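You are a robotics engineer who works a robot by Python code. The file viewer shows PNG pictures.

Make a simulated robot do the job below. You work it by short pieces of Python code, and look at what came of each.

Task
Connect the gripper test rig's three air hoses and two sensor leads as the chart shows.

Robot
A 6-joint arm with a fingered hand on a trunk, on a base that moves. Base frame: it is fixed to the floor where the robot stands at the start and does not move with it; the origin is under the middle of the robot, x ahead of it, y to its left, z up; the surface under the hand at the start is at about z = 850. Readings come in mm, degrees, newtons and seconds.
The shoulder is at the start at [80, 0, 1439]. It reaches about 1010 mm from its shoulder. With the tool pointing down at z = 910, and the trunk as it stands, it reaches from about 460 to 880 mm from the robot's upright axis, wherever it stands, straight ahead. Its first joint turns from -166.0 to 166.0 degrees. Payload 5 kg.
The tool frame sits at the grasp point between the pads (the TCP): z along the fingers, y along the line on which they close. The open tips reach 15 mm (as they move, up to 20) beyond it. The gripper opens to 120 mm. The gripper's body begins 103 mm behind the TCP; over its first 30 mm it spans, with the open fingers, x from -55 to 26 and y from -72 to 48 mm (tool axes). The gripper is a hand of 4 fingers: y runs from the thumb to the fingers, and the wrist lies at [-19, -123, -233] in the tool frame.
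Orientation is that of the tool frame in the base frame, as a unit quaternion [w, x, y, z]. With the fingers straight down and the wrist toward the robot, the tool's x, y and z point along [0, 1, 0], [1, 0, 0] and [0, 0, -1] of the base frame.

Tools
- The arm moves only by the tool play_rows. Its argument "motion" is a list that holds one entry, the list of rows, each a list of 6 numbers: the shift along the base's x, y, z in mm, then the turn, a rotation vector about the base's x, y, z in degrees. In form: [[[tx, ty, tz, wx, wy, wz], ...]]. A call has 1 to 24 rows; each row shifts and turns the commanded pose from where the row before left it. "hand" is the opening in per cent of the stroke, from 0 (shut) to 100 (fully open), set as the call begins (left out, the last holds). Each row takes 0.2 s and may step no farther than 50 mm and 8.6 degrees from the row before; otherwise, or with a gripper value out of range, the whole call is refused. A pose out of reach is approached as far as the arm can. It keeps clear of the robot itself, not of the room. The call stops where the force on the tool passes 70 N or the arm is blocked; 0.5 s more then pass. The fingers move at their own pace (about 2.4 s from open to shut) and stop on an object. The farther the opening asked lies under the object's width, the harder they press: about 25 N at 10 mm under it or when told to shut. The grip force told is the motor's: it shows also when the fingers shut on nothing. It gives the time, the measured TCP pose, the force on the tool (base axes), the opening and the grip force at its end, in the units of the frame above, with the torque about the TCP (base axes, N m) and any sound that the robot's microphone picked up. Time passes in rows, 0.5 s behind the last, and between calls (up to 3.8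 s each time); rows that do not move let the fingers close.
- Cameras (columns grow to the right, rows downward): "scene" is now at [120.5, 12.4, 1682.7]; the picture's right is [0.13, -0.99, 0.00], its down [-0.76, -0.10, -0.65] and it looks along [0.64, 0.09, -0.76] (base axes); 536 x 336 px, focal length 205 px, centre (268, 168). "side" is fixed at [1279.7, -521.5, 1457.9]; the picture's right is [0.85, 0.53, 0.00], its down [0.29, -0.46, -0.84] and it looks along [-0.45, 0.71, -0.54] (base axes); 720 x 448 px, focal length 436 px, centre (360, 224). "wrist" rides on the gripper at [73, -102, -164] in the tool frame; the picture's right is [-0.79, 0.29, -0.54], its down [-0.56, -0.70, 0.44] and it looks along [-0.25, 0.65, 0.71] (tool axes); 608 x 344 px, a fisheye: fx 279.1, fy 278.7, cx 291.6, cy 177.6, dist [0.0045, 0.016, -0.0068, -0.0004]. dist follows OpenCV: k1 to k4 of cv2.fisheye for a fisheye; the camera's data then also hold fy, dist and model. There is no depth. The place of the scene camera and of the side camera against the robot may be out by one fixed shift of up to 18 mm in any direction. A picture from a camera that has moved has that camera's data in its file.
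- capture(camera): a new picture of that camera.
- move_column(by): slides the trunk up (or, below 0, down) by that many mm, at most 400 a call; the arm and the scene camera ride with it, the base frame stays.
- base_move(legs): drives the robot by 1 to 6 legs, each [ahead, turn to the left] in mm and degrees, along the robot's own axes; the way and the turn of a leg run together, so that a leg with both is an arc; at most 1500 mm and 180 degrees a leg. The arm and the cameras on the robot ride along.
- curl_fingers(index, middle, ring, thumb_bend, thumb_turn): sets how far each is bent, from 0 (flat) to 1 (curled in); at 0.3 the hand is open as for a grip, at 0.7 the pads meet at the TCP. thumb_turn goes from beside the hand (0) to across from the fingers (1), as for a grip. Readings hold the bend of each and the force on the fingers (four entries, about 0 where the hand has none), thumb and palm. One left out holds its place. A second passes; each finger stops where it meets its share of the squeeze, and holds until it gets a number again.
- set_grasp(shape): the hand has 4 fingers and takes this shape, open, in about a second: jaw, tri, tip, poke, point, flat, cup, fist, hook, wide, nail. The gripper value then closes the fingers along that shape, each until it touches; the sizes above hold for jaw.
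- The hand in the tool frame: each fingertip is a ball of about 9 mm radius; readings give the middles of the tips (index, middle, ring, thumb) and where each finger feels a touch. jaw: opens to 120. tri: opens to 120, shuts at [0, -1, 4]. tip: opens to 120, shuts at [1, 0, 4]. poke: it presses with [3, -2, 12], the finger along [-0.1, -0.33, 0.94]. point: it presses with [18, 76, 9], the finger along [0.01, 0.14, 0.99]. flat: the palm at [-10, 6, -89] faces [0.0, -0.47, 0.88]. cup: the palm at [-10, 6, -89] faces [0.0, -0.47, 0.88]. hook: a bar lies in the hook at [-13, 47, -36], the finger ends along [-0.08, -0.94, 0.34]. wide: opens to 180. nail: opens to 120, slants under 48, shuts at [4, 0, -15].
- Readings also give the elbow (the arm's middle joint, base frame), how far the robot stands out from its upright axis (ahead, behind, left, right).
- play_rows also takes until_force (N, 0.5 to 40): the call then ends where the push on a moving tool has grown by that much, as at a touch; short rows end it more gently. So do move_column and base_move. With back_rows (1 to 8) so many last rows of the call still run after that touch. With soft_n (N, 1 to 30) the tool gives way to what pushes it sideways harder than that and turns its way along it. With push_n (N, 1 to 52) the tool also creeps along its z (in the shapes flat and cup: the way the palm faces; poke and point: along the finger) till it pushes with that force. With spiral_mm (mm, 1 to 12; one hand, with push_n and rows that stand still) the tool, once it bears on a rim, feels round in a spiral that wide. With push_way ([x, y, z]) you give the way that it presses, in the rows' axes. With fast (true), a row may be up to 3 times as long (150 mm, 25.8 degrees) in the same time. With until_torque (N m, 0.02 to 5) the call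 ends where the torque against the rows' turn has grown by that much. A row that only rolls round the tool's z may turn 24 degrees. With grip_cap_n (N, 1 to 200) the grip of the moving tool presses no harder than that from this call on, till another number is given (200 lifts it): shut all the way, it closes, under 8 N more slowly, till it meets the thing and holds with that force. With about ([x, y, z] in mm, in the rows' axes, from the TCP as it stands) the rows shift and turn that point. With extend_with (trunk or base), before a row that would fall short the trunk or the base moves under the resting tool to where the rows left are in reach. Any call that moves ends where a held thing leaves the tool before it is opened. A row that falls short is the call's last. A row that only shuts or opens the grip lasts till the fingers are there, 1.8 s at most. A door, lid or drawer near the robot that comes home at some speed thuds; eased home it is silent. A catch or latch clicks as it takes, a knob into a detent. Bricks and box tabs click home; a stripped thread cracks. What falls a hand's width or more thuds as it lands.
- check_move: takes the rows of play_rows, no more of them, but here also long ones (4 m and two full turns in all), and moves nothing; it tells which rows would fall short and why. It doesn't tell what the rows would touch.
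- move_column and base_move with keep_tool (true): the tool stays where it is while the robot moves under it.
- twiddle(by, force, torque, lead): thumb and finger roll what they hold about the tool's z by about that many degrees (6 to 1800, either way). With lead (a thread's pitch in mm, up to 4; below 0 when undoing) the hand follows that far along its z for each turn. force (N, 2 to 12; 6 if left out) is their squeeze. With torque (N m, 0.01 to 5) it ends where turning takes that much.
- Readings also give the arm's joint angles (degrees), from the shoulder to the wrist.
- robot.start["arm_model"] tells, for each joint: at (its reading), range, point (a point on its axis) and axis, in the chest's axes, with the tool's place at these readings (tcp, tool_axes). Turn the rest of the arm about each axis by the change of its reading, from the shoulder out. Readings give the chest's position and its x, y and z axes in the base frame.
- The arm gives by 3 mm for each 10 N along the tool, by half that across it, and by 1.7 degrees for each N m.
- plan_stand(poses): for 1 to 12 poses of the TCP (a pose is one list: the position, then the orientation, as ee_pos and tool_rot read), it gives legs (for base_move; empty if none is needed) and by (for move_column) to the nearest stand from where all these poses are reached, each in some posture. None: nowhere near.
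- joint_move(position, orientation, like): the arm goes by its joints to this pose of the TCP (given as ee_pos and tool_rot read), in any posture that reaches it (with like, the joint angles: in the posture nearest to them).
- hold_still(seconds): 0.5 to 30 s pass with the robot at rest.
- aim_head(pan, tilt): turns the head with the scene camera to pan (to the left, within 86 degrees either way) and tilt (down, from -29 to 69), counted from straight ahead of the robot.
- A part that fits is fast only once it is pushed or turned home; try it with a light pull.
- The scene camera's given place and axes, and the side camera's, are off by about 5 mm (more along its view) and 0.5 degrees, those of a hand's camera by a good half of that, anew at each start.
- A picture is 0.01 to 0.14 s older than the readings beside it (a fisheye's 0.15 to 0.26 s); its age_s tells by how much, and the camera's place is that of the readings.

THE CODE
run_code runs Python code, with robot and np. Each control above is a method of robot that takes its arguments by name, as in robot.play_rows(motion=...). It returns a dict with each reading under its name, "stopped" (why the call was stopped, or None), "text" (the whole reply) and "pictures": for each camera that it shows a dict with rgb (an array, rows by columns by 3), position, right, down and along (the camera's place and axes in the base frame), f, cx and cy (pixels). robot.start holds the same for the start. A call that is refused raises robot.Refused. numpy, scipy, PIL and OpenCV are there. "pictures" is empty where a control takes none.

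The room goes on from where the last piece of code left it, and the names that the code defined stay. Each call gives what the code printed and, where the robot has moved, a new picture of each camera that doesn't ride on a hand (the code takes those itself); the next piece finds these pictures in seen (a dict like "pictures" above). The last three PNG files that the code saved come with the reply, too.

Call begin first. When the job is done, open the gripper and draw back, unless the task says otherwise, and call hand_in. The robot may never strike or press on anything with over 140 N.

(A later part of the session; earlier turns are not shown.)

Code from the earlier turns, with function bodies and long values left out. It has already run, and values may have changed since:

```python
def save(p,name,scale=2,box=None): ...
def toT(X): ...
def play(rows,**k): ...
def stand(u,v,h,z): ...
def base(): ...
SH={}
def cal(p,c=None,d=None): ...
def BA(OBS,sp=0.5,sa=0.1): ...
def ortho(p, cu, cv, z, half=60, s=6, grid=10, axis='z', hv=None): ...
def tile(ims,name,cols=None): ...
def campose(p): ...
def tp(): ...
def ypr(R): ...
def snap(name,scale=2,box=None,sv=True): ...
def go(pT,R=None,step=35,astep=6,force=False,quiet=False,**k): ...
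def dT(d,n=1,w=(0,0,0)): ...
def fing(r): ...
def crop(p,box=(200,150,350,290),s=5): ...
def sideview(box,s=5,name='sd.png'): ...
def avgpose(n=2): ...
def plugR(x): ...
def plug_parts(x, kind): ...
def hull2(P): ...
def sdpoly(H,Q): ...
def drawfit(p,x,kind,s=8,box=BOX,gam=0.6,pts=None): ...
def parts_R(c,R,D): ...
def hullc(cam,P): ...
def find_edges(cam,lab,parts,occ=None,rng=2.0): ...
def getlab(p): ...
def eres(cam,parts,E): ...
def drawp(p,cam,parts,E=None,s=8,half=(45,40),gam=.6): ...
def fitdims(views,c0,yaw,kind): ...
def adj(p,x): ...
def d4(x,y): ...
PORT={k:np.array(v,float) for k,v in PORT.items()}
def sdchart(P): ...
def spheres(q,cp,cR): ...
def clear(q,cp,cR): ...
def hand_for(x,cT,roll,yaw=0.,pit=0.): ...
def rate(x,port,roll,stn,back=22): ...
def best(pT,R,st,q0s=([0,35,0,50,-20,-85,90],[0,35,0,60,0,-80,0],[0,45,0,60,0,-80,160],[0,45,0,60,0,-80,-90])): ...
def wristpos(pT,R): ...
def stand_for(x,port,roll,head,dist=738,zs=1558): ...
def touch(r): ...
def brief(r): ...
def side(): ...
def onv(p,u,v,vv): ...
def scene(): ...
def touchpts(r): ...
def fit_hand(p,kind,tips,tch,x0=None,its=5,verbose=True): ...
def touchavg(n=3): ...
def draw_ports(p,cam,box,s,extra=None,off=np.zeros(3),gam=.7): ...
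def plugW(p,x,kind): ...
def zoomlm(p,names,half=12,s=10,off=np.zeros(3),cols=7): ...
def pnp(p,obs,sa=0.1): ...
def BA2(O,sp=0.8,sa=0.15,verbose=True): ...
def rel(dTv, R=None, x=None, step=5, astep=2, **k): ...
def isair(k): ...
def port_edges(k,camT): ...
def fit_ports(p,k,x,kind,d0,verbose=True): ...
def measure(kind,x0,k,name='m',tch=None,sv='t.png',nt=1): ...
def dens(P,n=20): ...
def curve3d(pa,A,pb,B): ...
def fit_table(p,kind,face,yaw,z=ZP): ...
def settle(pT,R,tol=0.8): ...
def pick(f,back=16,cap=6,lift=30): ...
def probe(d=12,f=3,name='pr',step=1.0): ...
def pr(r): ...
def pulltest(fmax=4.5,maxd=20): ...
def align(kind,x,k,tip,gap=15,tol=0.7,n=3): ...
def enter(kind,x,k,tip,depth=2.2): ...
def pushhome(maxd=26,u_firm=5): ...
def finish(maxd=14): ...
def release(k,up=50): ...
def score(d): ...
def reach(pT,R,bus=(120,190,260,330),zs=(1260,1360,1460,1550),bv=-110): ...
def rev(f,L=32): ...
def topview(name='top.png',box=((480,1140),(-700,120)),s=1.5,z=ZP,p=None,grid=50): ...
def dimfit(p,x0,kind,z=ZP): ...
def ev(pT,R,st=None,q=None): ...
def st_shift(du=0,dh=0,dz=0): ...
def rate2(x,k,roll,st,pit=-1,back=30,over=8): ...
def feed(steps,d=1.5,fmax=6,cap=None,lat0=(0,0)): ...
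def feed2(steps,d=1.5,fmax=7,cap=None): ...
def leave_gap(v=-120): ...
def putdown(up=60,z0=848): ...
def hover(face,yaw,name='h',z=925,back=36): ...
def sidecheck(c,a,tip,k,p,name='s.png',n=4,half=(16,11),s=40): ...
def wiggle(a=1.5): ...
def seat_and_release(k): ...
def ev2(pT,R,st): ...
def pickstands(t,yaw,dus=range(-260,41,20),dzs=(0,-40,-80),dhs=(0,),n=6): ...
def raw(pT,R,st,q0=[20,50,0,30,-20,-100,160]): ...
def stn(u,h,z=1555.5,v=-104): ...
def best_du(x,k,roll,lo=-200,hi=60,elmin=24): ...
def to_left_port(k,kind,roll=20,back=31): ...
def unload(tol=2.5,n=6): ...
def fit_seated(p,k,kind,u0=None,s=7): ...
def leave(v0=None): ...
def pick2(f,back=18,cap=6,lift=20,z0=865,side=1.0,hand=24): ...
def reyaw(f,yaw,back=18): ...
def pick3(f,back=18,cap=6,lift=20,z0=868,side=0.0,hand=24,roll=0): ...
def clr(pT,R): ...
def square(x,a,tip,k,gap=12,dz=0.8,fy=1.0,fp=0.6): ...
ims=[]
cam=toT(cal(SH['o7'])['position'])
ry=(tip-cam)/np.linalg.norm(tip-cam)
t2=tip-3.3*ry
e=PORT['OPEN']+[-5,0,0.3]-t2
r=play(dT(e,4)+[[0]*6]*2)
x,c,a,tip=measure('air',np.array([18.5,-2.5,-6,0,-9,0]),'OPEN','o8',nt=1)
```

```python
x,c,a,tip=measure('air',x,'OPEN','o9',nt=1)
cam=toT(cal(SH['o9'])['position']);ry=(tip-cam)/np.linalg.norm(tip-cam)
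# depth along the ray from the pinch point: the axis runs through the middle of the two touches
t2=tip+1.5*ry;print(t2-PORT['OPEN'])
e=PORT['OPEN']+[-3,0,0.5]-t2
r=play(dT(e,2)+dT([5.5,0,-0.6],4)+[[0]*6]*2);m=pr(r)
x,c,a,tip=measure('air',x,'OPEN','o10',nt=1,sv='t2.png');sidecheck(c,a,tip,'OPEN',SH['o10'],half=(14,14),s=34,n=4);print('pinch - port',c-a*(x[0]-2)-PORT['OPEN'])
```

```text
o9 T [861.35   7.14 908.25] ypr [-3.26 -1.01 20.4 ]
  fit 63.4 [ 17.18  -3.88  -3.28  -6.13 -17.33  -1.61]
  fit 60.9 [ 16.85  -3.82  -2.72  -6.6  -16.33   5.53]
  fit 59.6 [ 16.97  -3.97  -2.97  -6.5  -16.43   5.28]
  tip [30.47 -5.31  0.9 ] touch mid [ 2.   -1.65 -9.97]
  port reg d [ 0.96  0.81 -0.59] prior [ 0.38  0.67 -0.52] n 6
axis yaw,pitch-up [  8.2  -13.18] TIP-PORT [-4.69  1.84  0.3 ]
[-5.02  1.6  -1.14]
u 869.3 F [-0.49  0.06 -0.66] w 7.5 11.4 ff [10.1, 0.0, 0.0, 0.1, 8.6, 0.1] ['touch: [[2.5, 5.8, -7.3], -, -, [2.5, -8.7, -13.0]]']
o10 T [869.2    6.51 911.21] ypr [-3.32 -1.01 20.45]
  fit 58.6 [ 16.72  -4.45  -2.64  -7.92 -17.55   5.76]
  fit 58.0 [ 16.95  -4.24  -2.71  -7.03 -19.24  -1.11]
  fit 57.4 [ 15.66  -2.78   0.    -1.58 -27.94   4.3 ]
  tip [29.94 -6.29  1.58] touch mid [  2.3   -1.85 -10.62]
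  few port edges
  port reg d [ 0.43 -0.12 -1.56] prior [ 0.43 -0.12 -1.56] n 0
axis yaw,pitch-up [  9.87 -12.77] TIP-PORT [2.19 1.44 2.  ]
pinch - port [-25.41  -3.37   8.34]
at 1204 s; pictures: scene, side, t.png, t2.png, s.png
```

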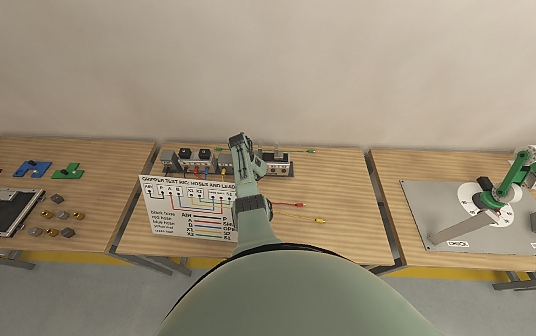

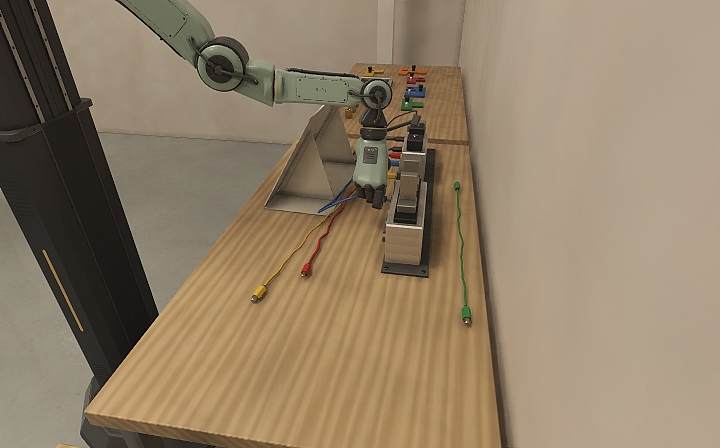

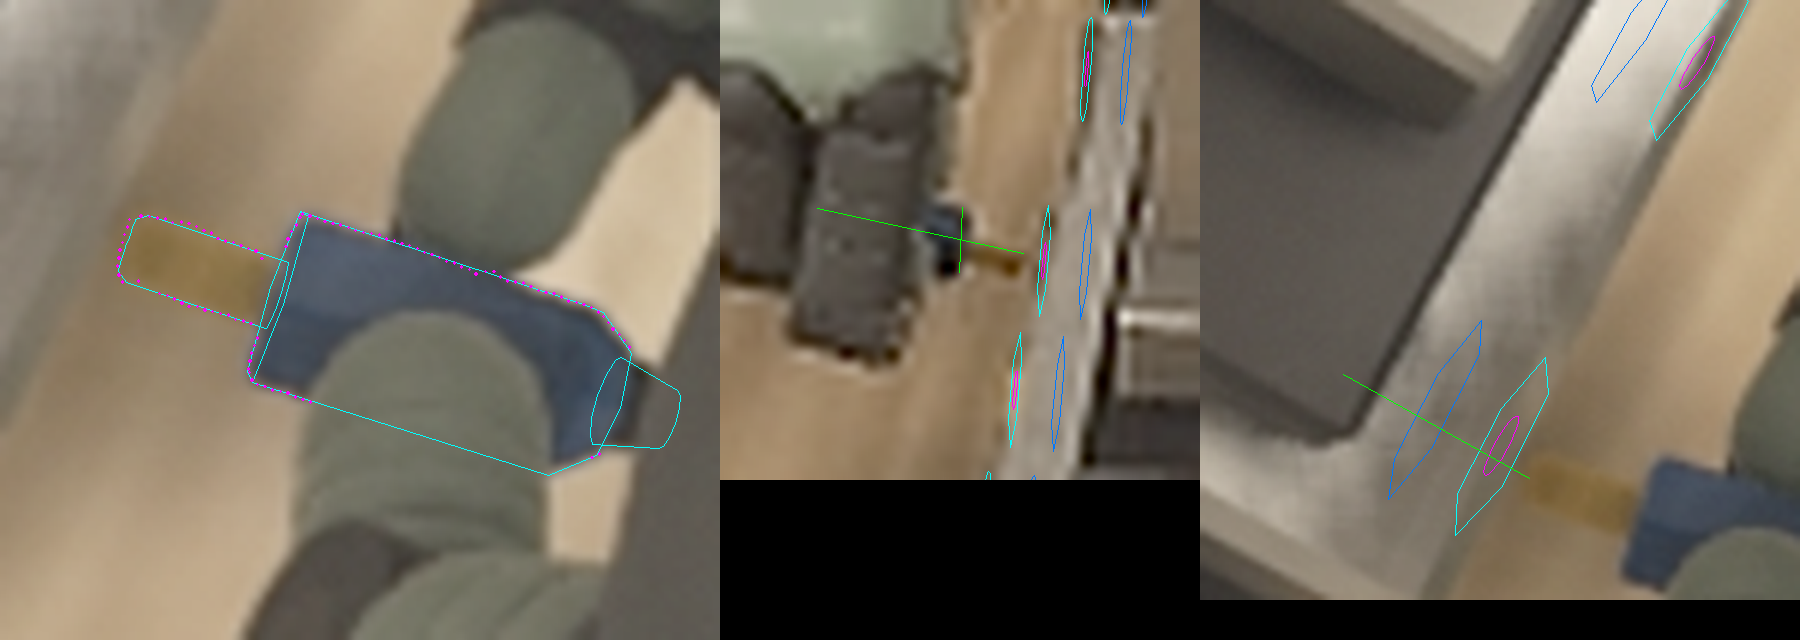

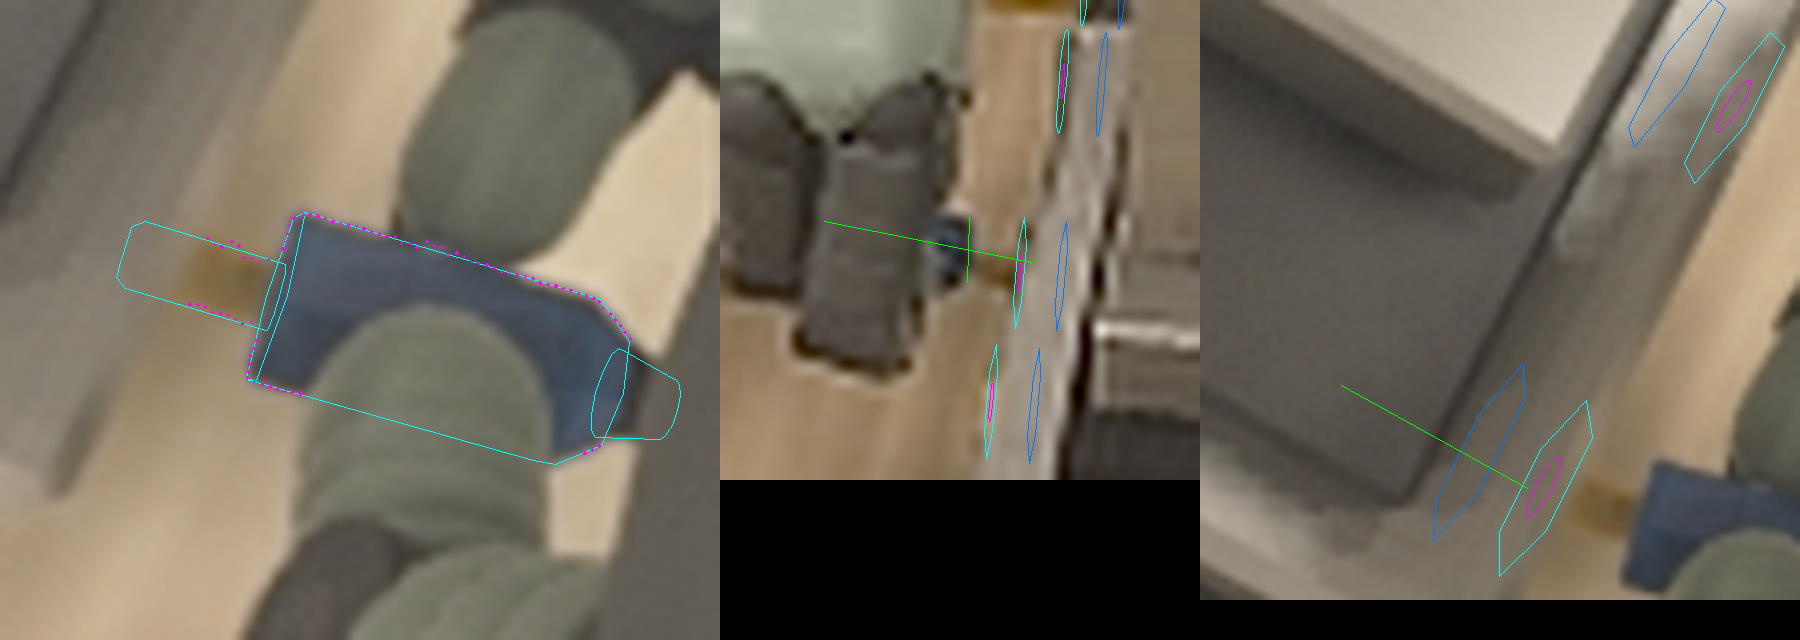

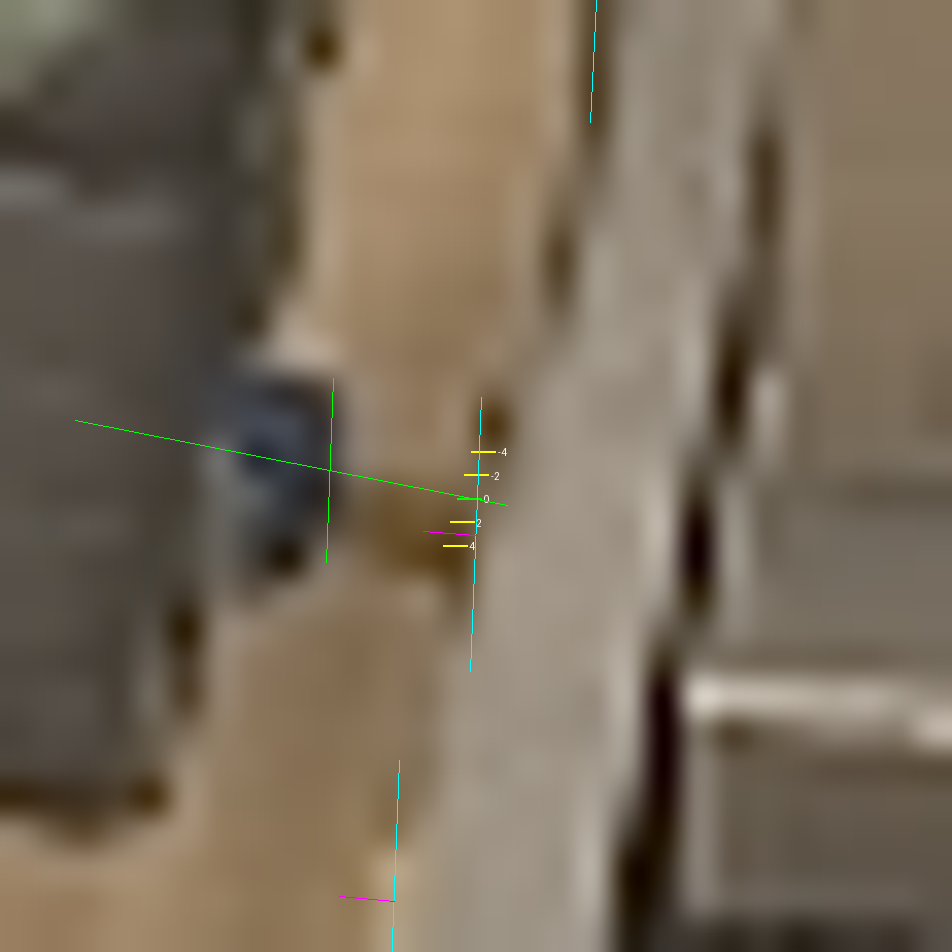

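```python
ims=[]
for i in range(4):
    r=play(dT([0.9,0.85,-1.9],2)+[[0]*6]*3);m=pr(r)
    ims.append(crop(robot.capture(camera='wrist')['pictures']['wrist'],(230,170,330,270),4))
    if abs(m[2])>5 or abs(m[0])>4: break
tile(ims,'t3.png',4)
x,c,a,tip=measure('air',np.array([18,-3.6,-7,-4,-4,0]),'OPEN','o11',nt=1);sidecheck(c,a,tip,'OPEN',SH['o11'],half=(14,14),s=34);print('pinch - port',c-a*(x[0]-2)-PORT['OPEN'])
```

```text
u 868.5 F [-3.25 -1.68  0.77] w 8.2 11.0 ff [10.3, 0.1, 0.0, 0.0, 8.5, 0.1] ['touch: [[0.9, 5.5, -9.0], -, -, [2.8, -9.2, -12.7]]']
u 869.1 F [-4.76 -1.28  2.23] w 8.4 11.0 ff [10.8, 0.0, 0.0, 0.0, 9.0, 0.0] ['touch: [[1.2, 4.8, -8.8], -, -, [1.6, -9.2, -12.1]]']
o11 T [868.71   7.09 908.2 ] ypr [-3.3  -1.11 20.31]
  fit 58.4 [ 15.2   -2.91  -3.1   -4.18 -14.27  -3.7 ]
  fit 58.2 [ 15.11  -2.98  -2.68  -3.87 -14.51   5.52]
  fit 56.6 [ 15.51  -2.95  -3.    -2.92 -16.64  -1.26]
  tip [28.73 -3.9   0.35] touch mid [  1.25  -1.72 -10.75]
  few port edges
  port reg d [ 0.51  0.63 -1.9 ] prior [ 0.51  0.63 -1.9 ] n 0
axis yaw,pitch-up [  5.21 -10.9 ] TIP-PORT [ 0.4   0.18 -1.02]
pinch - port [-26.2   -2.25   4.12]
at 1207 s; pictures: scene, side, t3.png, t.png, s.png
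```

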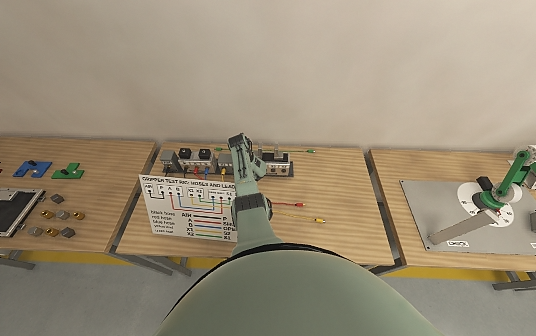

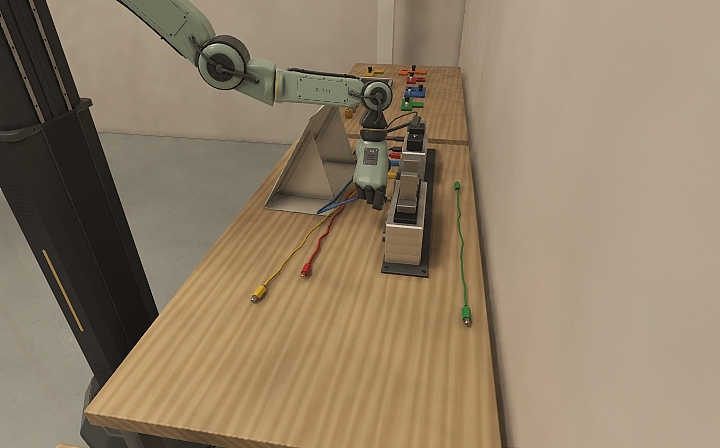

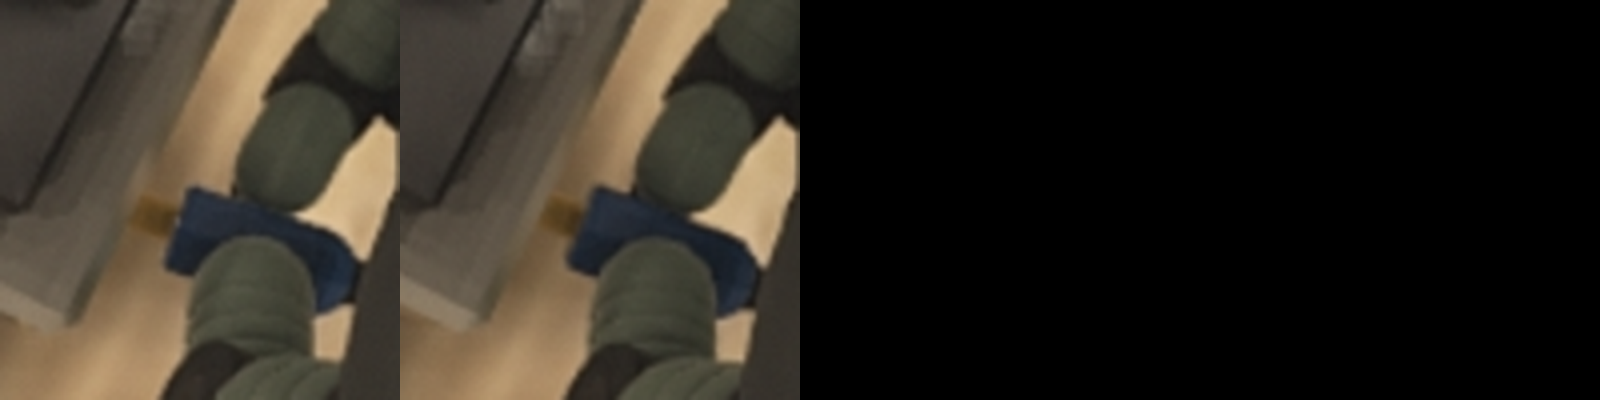

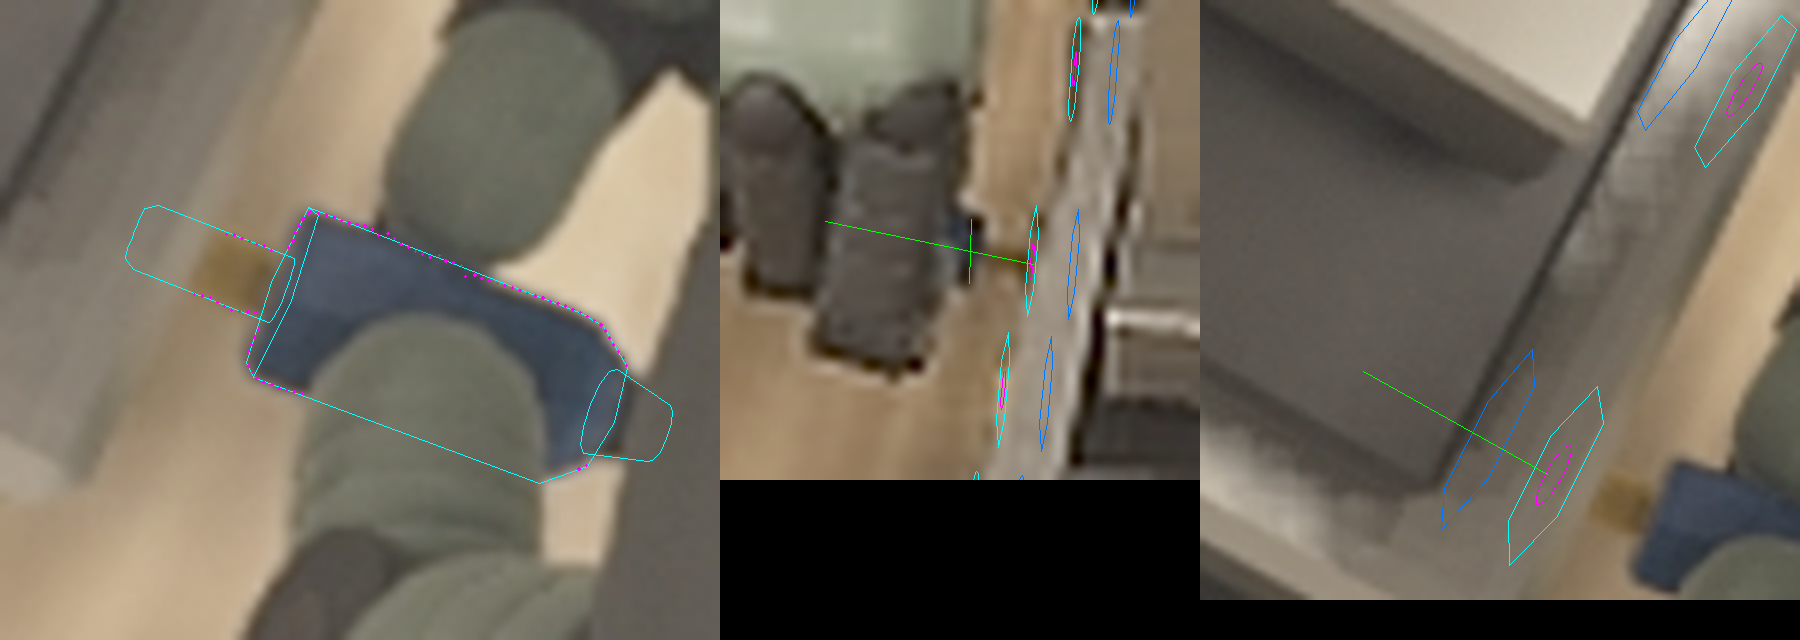

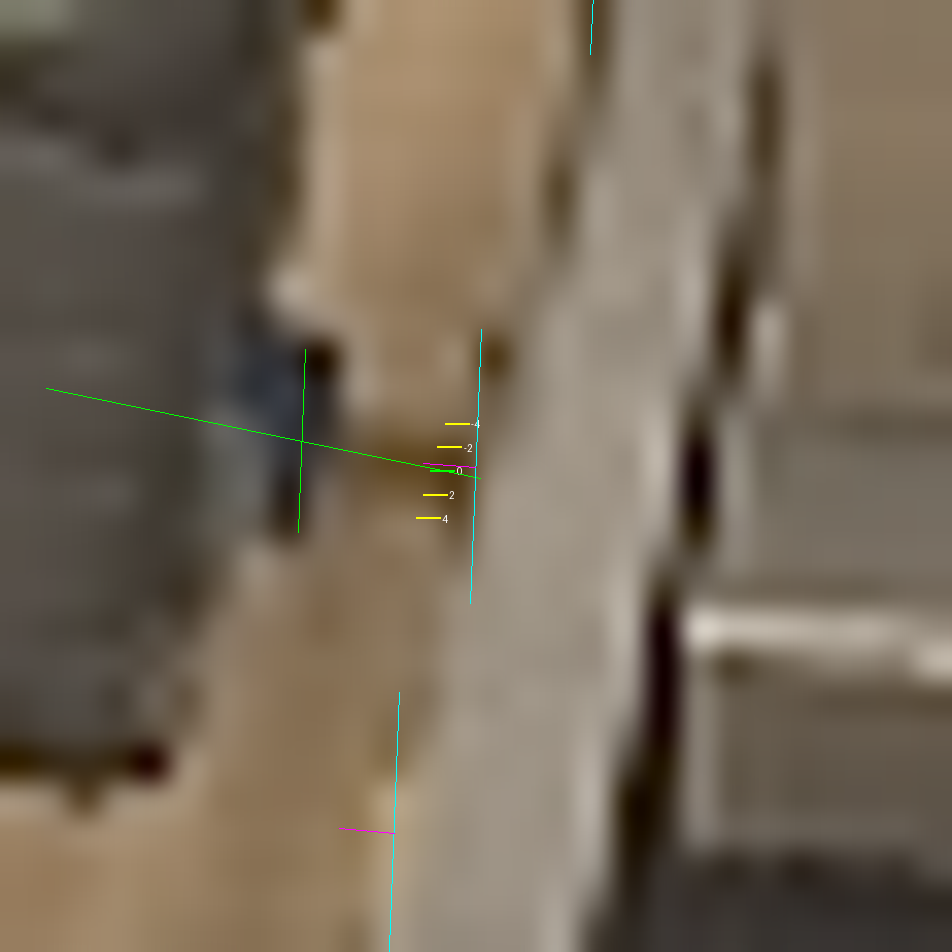

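```python
ims=[]
for i in range(4):
    r=play(dT([0,0.55,-1.3],2)+[[0]*6]*3);m=pr(r)
    ims.append(crop(robot.capture(camera='wrist')['pictures']['wrist'],(230,170,330,270),4))
    if abs(m[2])>5 or abs(m[0])>7 or abs(m[0])<1.5: break
tile(ims,'t3.png',4)
x,c,a,tip=measure('air',np.array([17,-3.6,-7,-4,-4,0]),'OPEN','o12',nt=1);sidecheck(c,a,tip,'OPEN',SH['o12'],half=(14,14),s=34);print('pinch - port',c-a*(x[0]-2)-PORT['OPEN'])
```

```text
u 869.7 F [-4.62 -1.57  2.26] w 8.3 10.6 ff [11.5, 0.0, 0.0, 0.0, 9.1, 0.0] ['touch: [[1.5, 4.6, -9.1], -, -, [2.7, -8.4, -12.9]]']
u 868.8 F [-4.5  -1.47  2.25] w 8.8 11.0 ff [12.0, 0.0, 0.0, 0.1, 10.2, 0.1] ['touch: [[1.5, 4.5, -9.2], -, -, [2.2, -8.8, -13.0]]']
u 869.3 F [-4.26 -1.63  2.44] w 8.6 11.2 ff [12.7, 0.0, 0.0, 0.0, 10.8, 0.0] ['touch: [[1.4, 5.8, -9.8], -, -, [1.8, -8.9, -13.1]]']
u 869.3 F [-4.47 -1.01  3.15] w 8.7 10.8 ff [13.2, 0.0, 0.0, 0.0, 11.7, 0.1] ['touch: [[2.3, 5.1, -10.1], -, -, [1.2, -10.4, -12.6]]']
o12 T [869.49   9.31 901.45] ypr [-3.25 -1.23 20.48]
  fit 52.5 [14.43 -3.49 -6.95 -4.33  1.46  3.7 ]
  fit 52.4 [14.42 -3.49 -6.95 -4.32  1.48  3.74]
  fit 51.2 [14.61 -4.22 -8.11 -6.51  3.82  0.33]
  tip [28.39 -4.55 -7.31] touch mid [  2.02  -2.5  -11.23]
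  few port edges
  port reg d [ 0.26  0.38 -0.82] prior [ 0.26  0.38 -0.82] n 0
axis yaw,pitch-up [-0.13  4.03] TIP-PORT [0.3  0.11 0.76]
pinch - port [-26.07   0.17  -1.1 ]
at 1213 s; pictures: scene, side, t3.png, t.png, s.png
```

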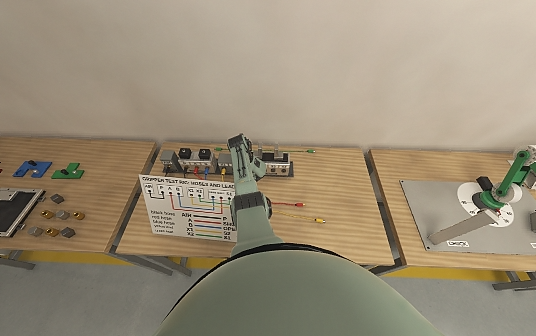

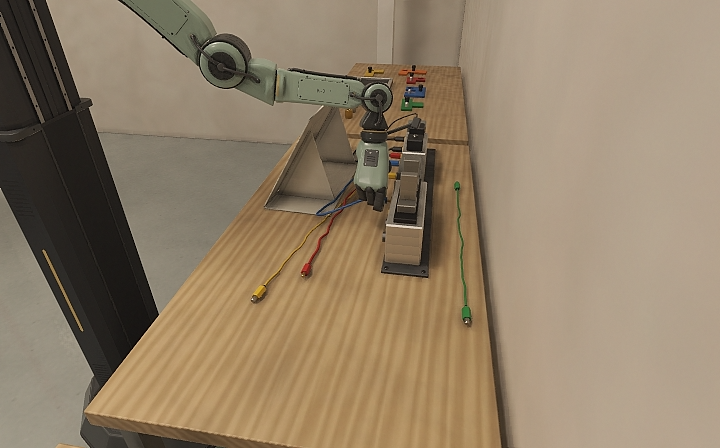

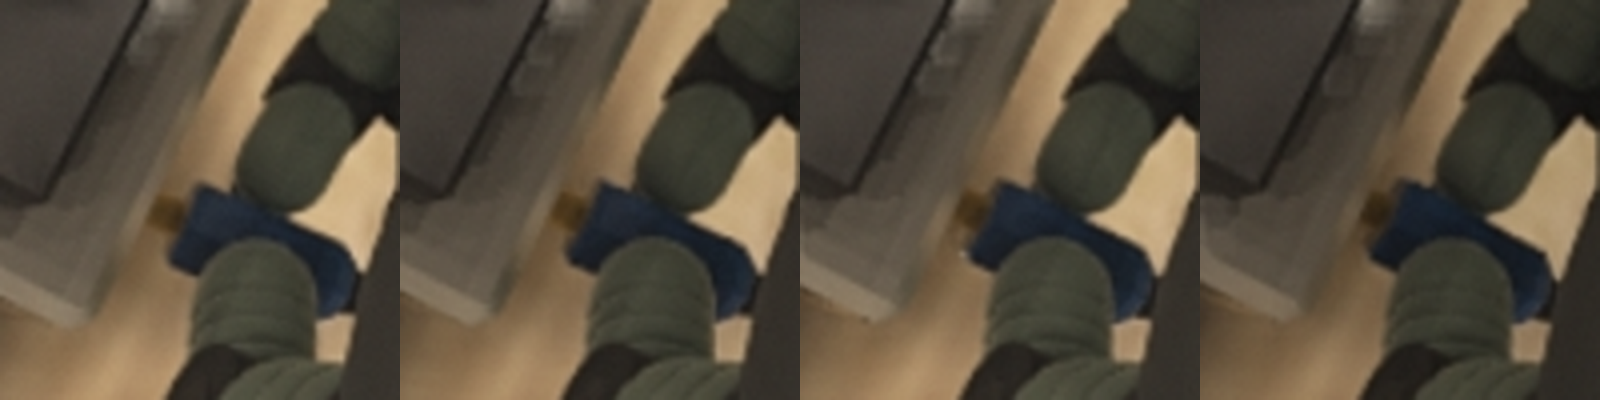

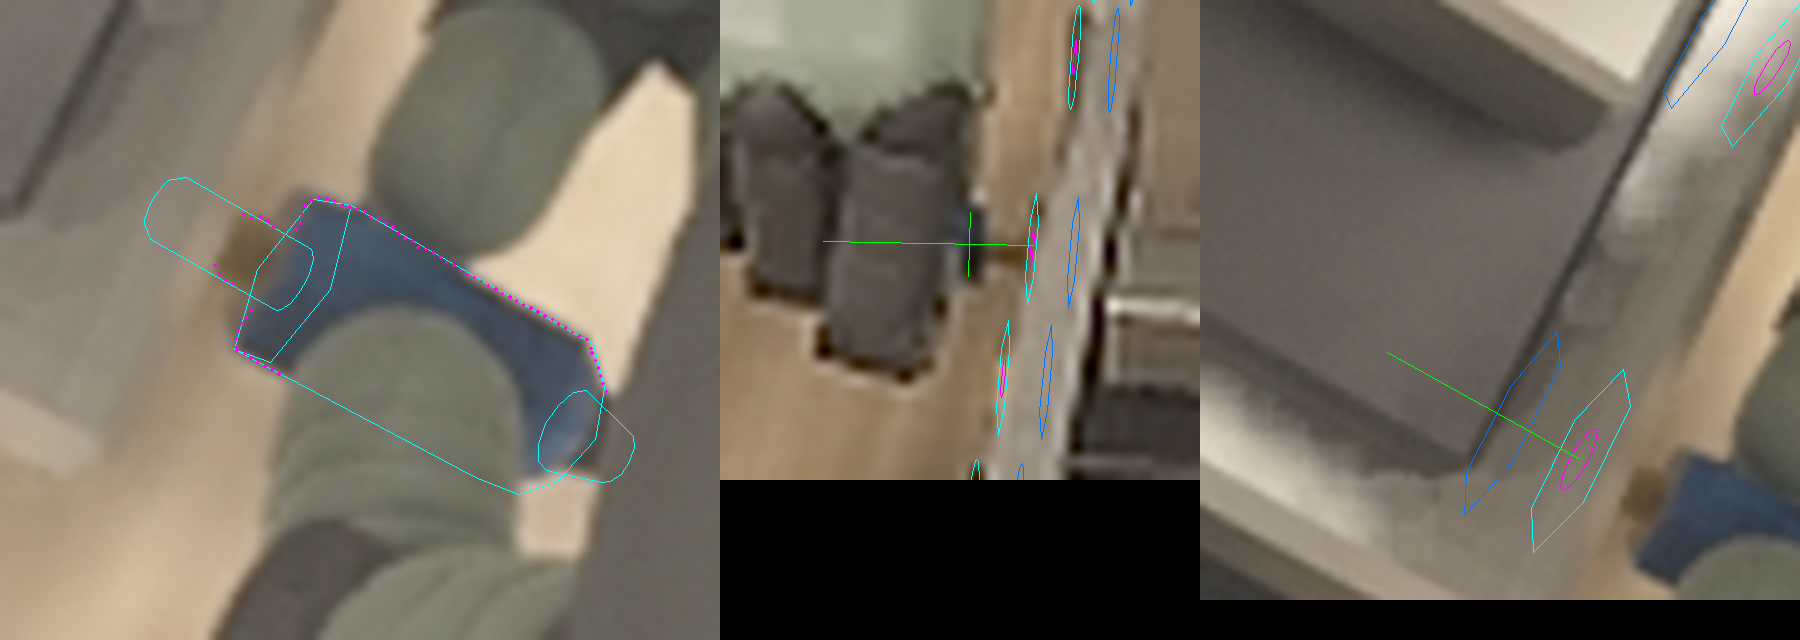

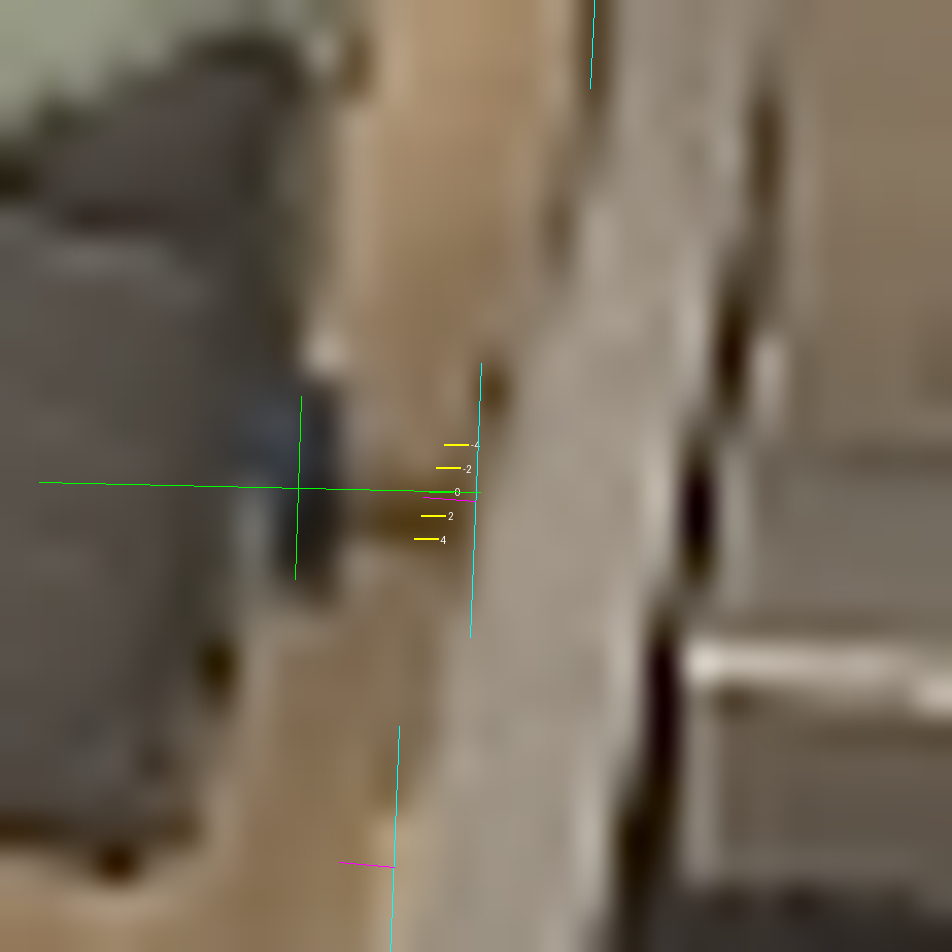

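```python
r=play(dT([0,-0.6,1.5],2)+[[0]*6]*3,hand=0,grip_cap_n=15);pr(r)
r=play(dT([0.5,-0.4,1.0],2)+[[0]*6]*3);pr(r)
r=feed2(3,d=1.2,fmax=7.5)
x,c,a,tip=measure('air',np.array([15,-3.6,-7,-4,-4,0]),'OPEN','o13',nt=1,sv='t2.png');sidecheck(c,a,tip,'OPEN',SH['o13'],half=(14,14),s=34);print('pinch - port',c-a*(x[0]-2)-PORT['OPEN'])
```

```text
u 869.2 F [-1.8  -0.63  0.94] w 7.7 14.3 ff [13.4, 0.1, 0.0, 0.0, 13.5, 0.0] ['touch: [[3.1, 5.6, -8.8], -, -, [3.9, -10.2, -11.1]]']
u 869.2 F [-2.8  -0.24  1.01] w 7.7 14.8 ff [13.2, 0.0, 0.1, 0.0, 13.7, 0.1] ['touch: [[3.6, 4.9, -8.2], -, -, [4.4, -9.7, -11.3]]']
u 870.3 F [-3.24 -0.19  0.64] w 7.8 15.3 ff [12.9, 0.0, 0.0, 0.0, 13.7, 0.0] ['touch: [[1.9, 4.4, -9.8], -, -, [5.5, -10.2, -11.6]]']
u 871.5 F [-3.85 -0.1   0.17] w 7.7 14.9 ff [12.7, 0.0, 0.0, 0.1, 14.1, 0.1] ['touch: [[3.4, 5.3, -8.8], -, -, [5.1, -10.4, -11.3]]']
u 872.0 F [-5.79 -0.09  0.88] w 7.7 15.7 ff [13.3, 0.0, 0.0, 0.0, 13.9, 0.0] ['touch: [[1.9, 4.7, -8.4], -, -, [4.4, -9.7, -10.4]]']
o13 T [872.27   9.78 903.56] ypr [-3.23 -1.1  20.38]
  fit 50.8 [15.12 -4.42 -8.12 -8.17  4.3  -0.44]
  fit 50.1 [15.08 -4.42 -8.18 -8.8   4.57 -4.87]
  fit 49.4 [15.08 -4.45 -8.2  -8.89  4.65 -5.05]
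  tip [28.94 -6.4  -9.17] touch mid [ 3.   -2.55 -9.77]
  few port edges
  port reg d [ 0.19  0.58 -1.58] prior [ 0.19  0.58 -1.58] n 0
axis yaw,pitch-up [2.57 7.89] TIP-PORT [3.6  1.87 4.45]
pinch - port [-23.24   0.67   0.73]
at 1219 s; pictures: scene, side, t.png, t2.png, s.png
```

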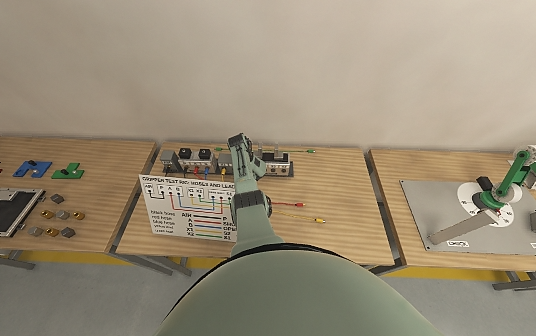

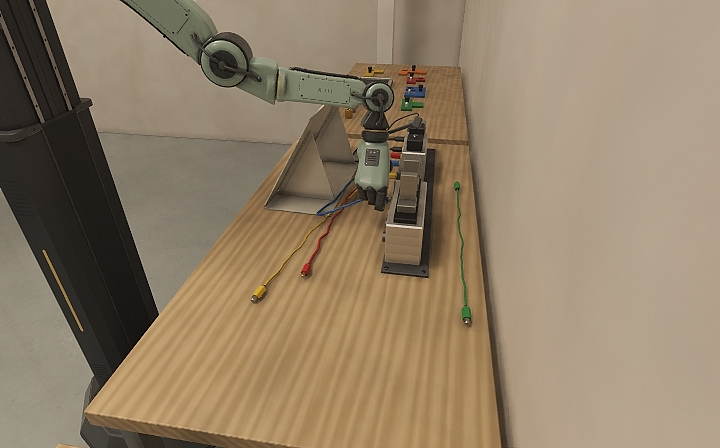

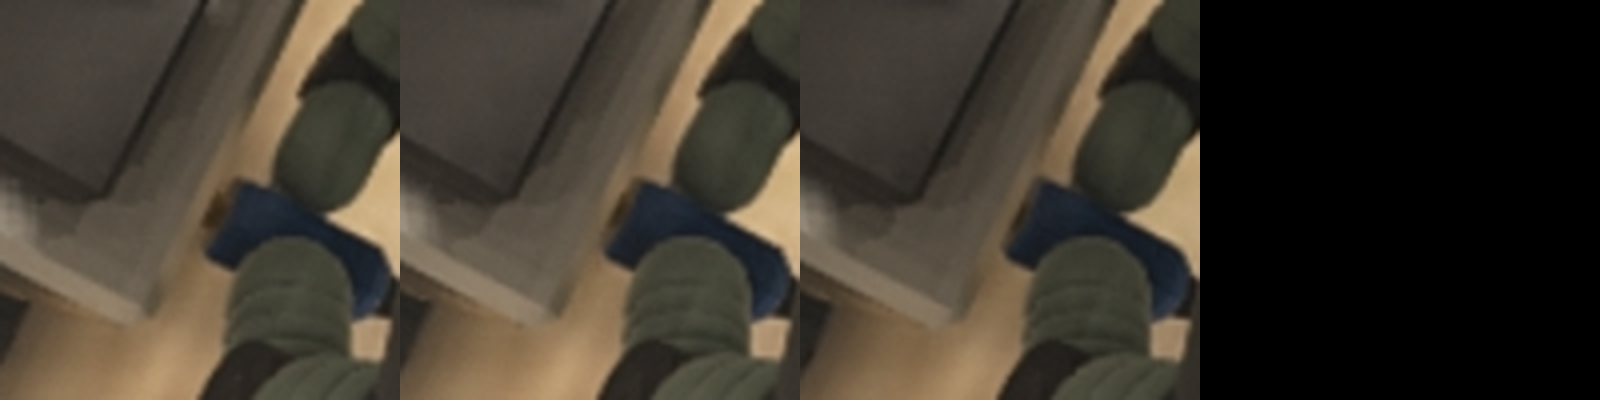

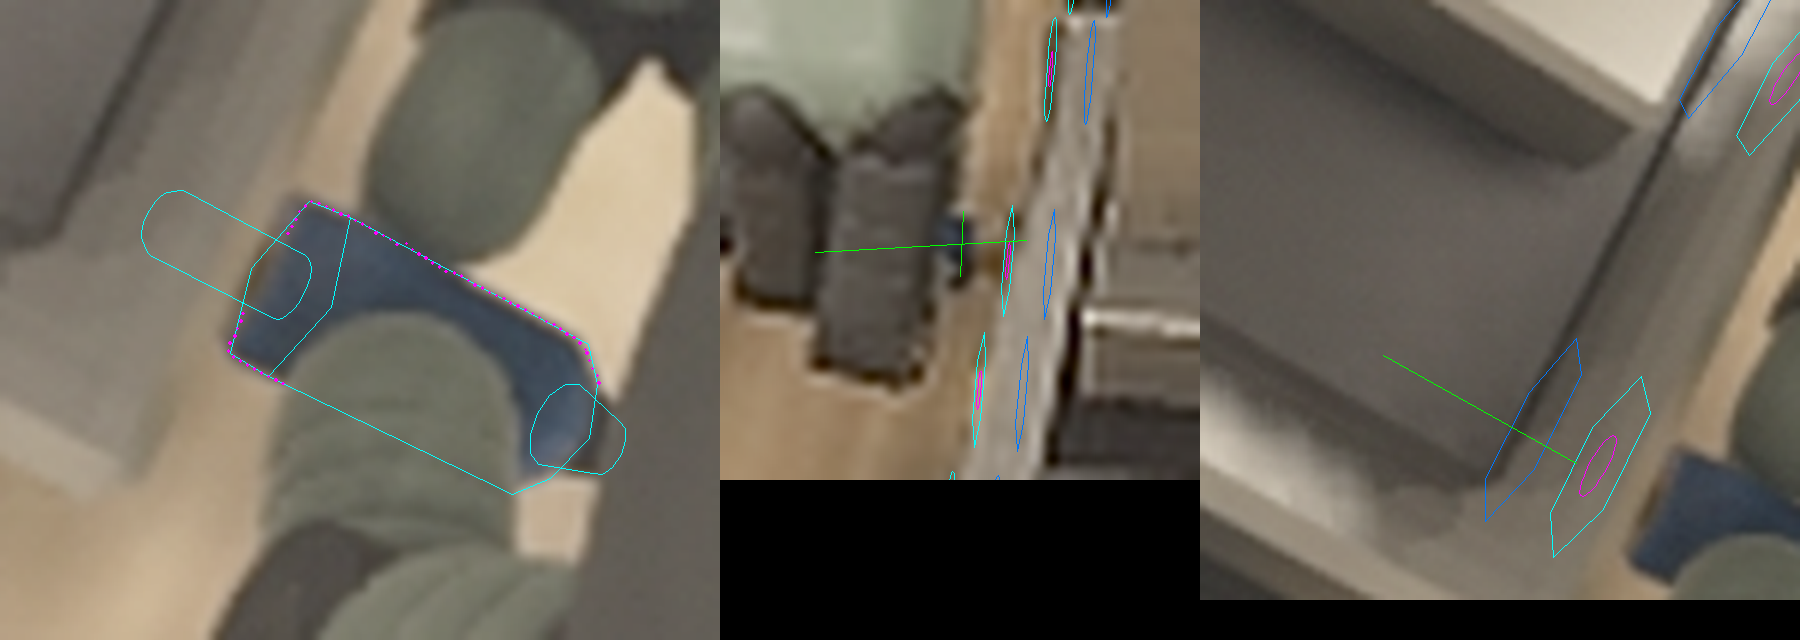

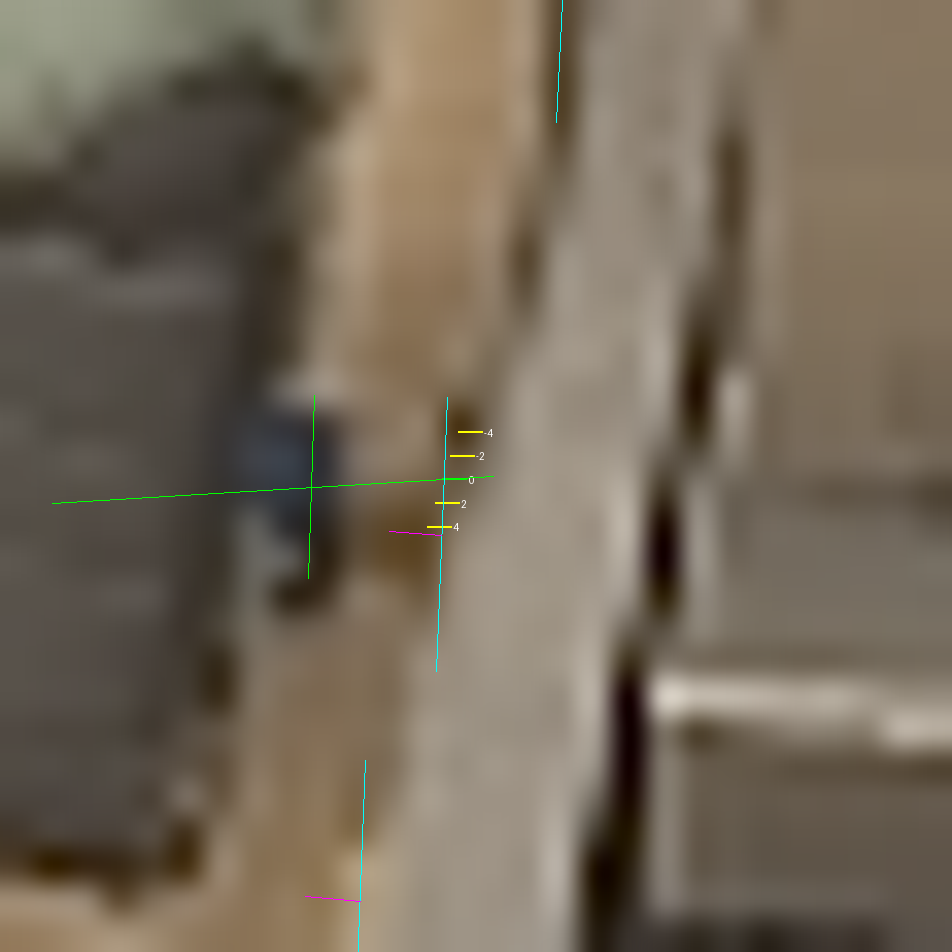

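```python
print(clr(toT(tp()[0])+[10,0,0],tp()[1]))
r=feed2(8,d=1.5,fmax=13,cap=17)
p=snap('o14',sv=False);save(p,'t2.png',5,(200,150,350,290));sideview((350,175,410,225),14)
```

```text
[('index', [890.0, -61.0, 950.0], 13, 2), ('index', [889.0, -60.0, 933.0], 13, 3), ('index', [891.0, -62.0, 967.0], 13, 3), ('index', [889.0, -60.0, 933.0], 11, 5)]
u 872.6 F [-6.17  1.02  1.61] w 7.8 17.7 ff [14.9, 0.0, 0.0, 0.0, 16.6, 0.0] ['touch: [[1.8, 5.3, -8.9], -, -, [3.8, -9.3, -9.3]]']
u 873.2 F [-9.65 -0.07  0.79] w 7.7 16.7 ff [15.2, 0.0, 0.0, 0.0, 15.8, 0.0] ['touch: [[2.1, 5.3, -9.0], -, -, [2.5, -10.1, -10.0]]']
u 874.6 F [-11.55  -0.08   0.67] w 7.0 17.0 ff [15.9, 0.1, 0.1, 0.0, 16.0, 0.0] ['touch: [[2.2, 4.9, -8.9], -, -, [1.7, -10.3, -10.2]]']
u 875.6 F [-12.24  -0.22   0.76] w 7.1 16.9 ff [15.8, 0.0, 0.0, 0.1, 16.1, 0.1] ['touch: [[1.7, 5.3, -9.2], -, -, [1.2, -9.6, -9.6]]']
u 875.1 F [-12.33   0.06  -0.01] w 7.0 17.2 ff [15.6, 0.0, 0.0, 0.0, 15.6, 0.1] ['touch: [[2.2, 4.9, -8.9], -, -, [1.8, -9.2, -9.6]]']
u 876.7 F [-12.42  -0.13  -0.46] w 7.4 17.5 ff [15.7, 0.0, 0.1, 0.0, 15.2, 0.0] ['touch: [[1.7, 5.3, -9.0], -, -, [2.3, -10.7, -8.8]]']
u 878.8 F [-12.59  -0.47  -1.33] w 7.3 17.1 ff [15.6, 0.1, 0.0, 0.0, 14.8, 0.0] ['touch: [[1.6, 5.5, -9.4], -, -, [1.8, -9.7, -9.1]]']
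u 880.5 F [-12.38  -0.46  -0.81] w 7.3 17.2 ff [15.9, 0.0, 0.0, 0.0, 15.1, 0.0] ['touch: [[2.1, 6.6, -8.8], -, -, [1.5, -10.4, -8.8]]']
o14 T [880.61   9.5  903.05] ypr [-3.33 -0.88 20.32]
at 1229 s; pictures: scene, side, t.png, t2.png, sd.png
```

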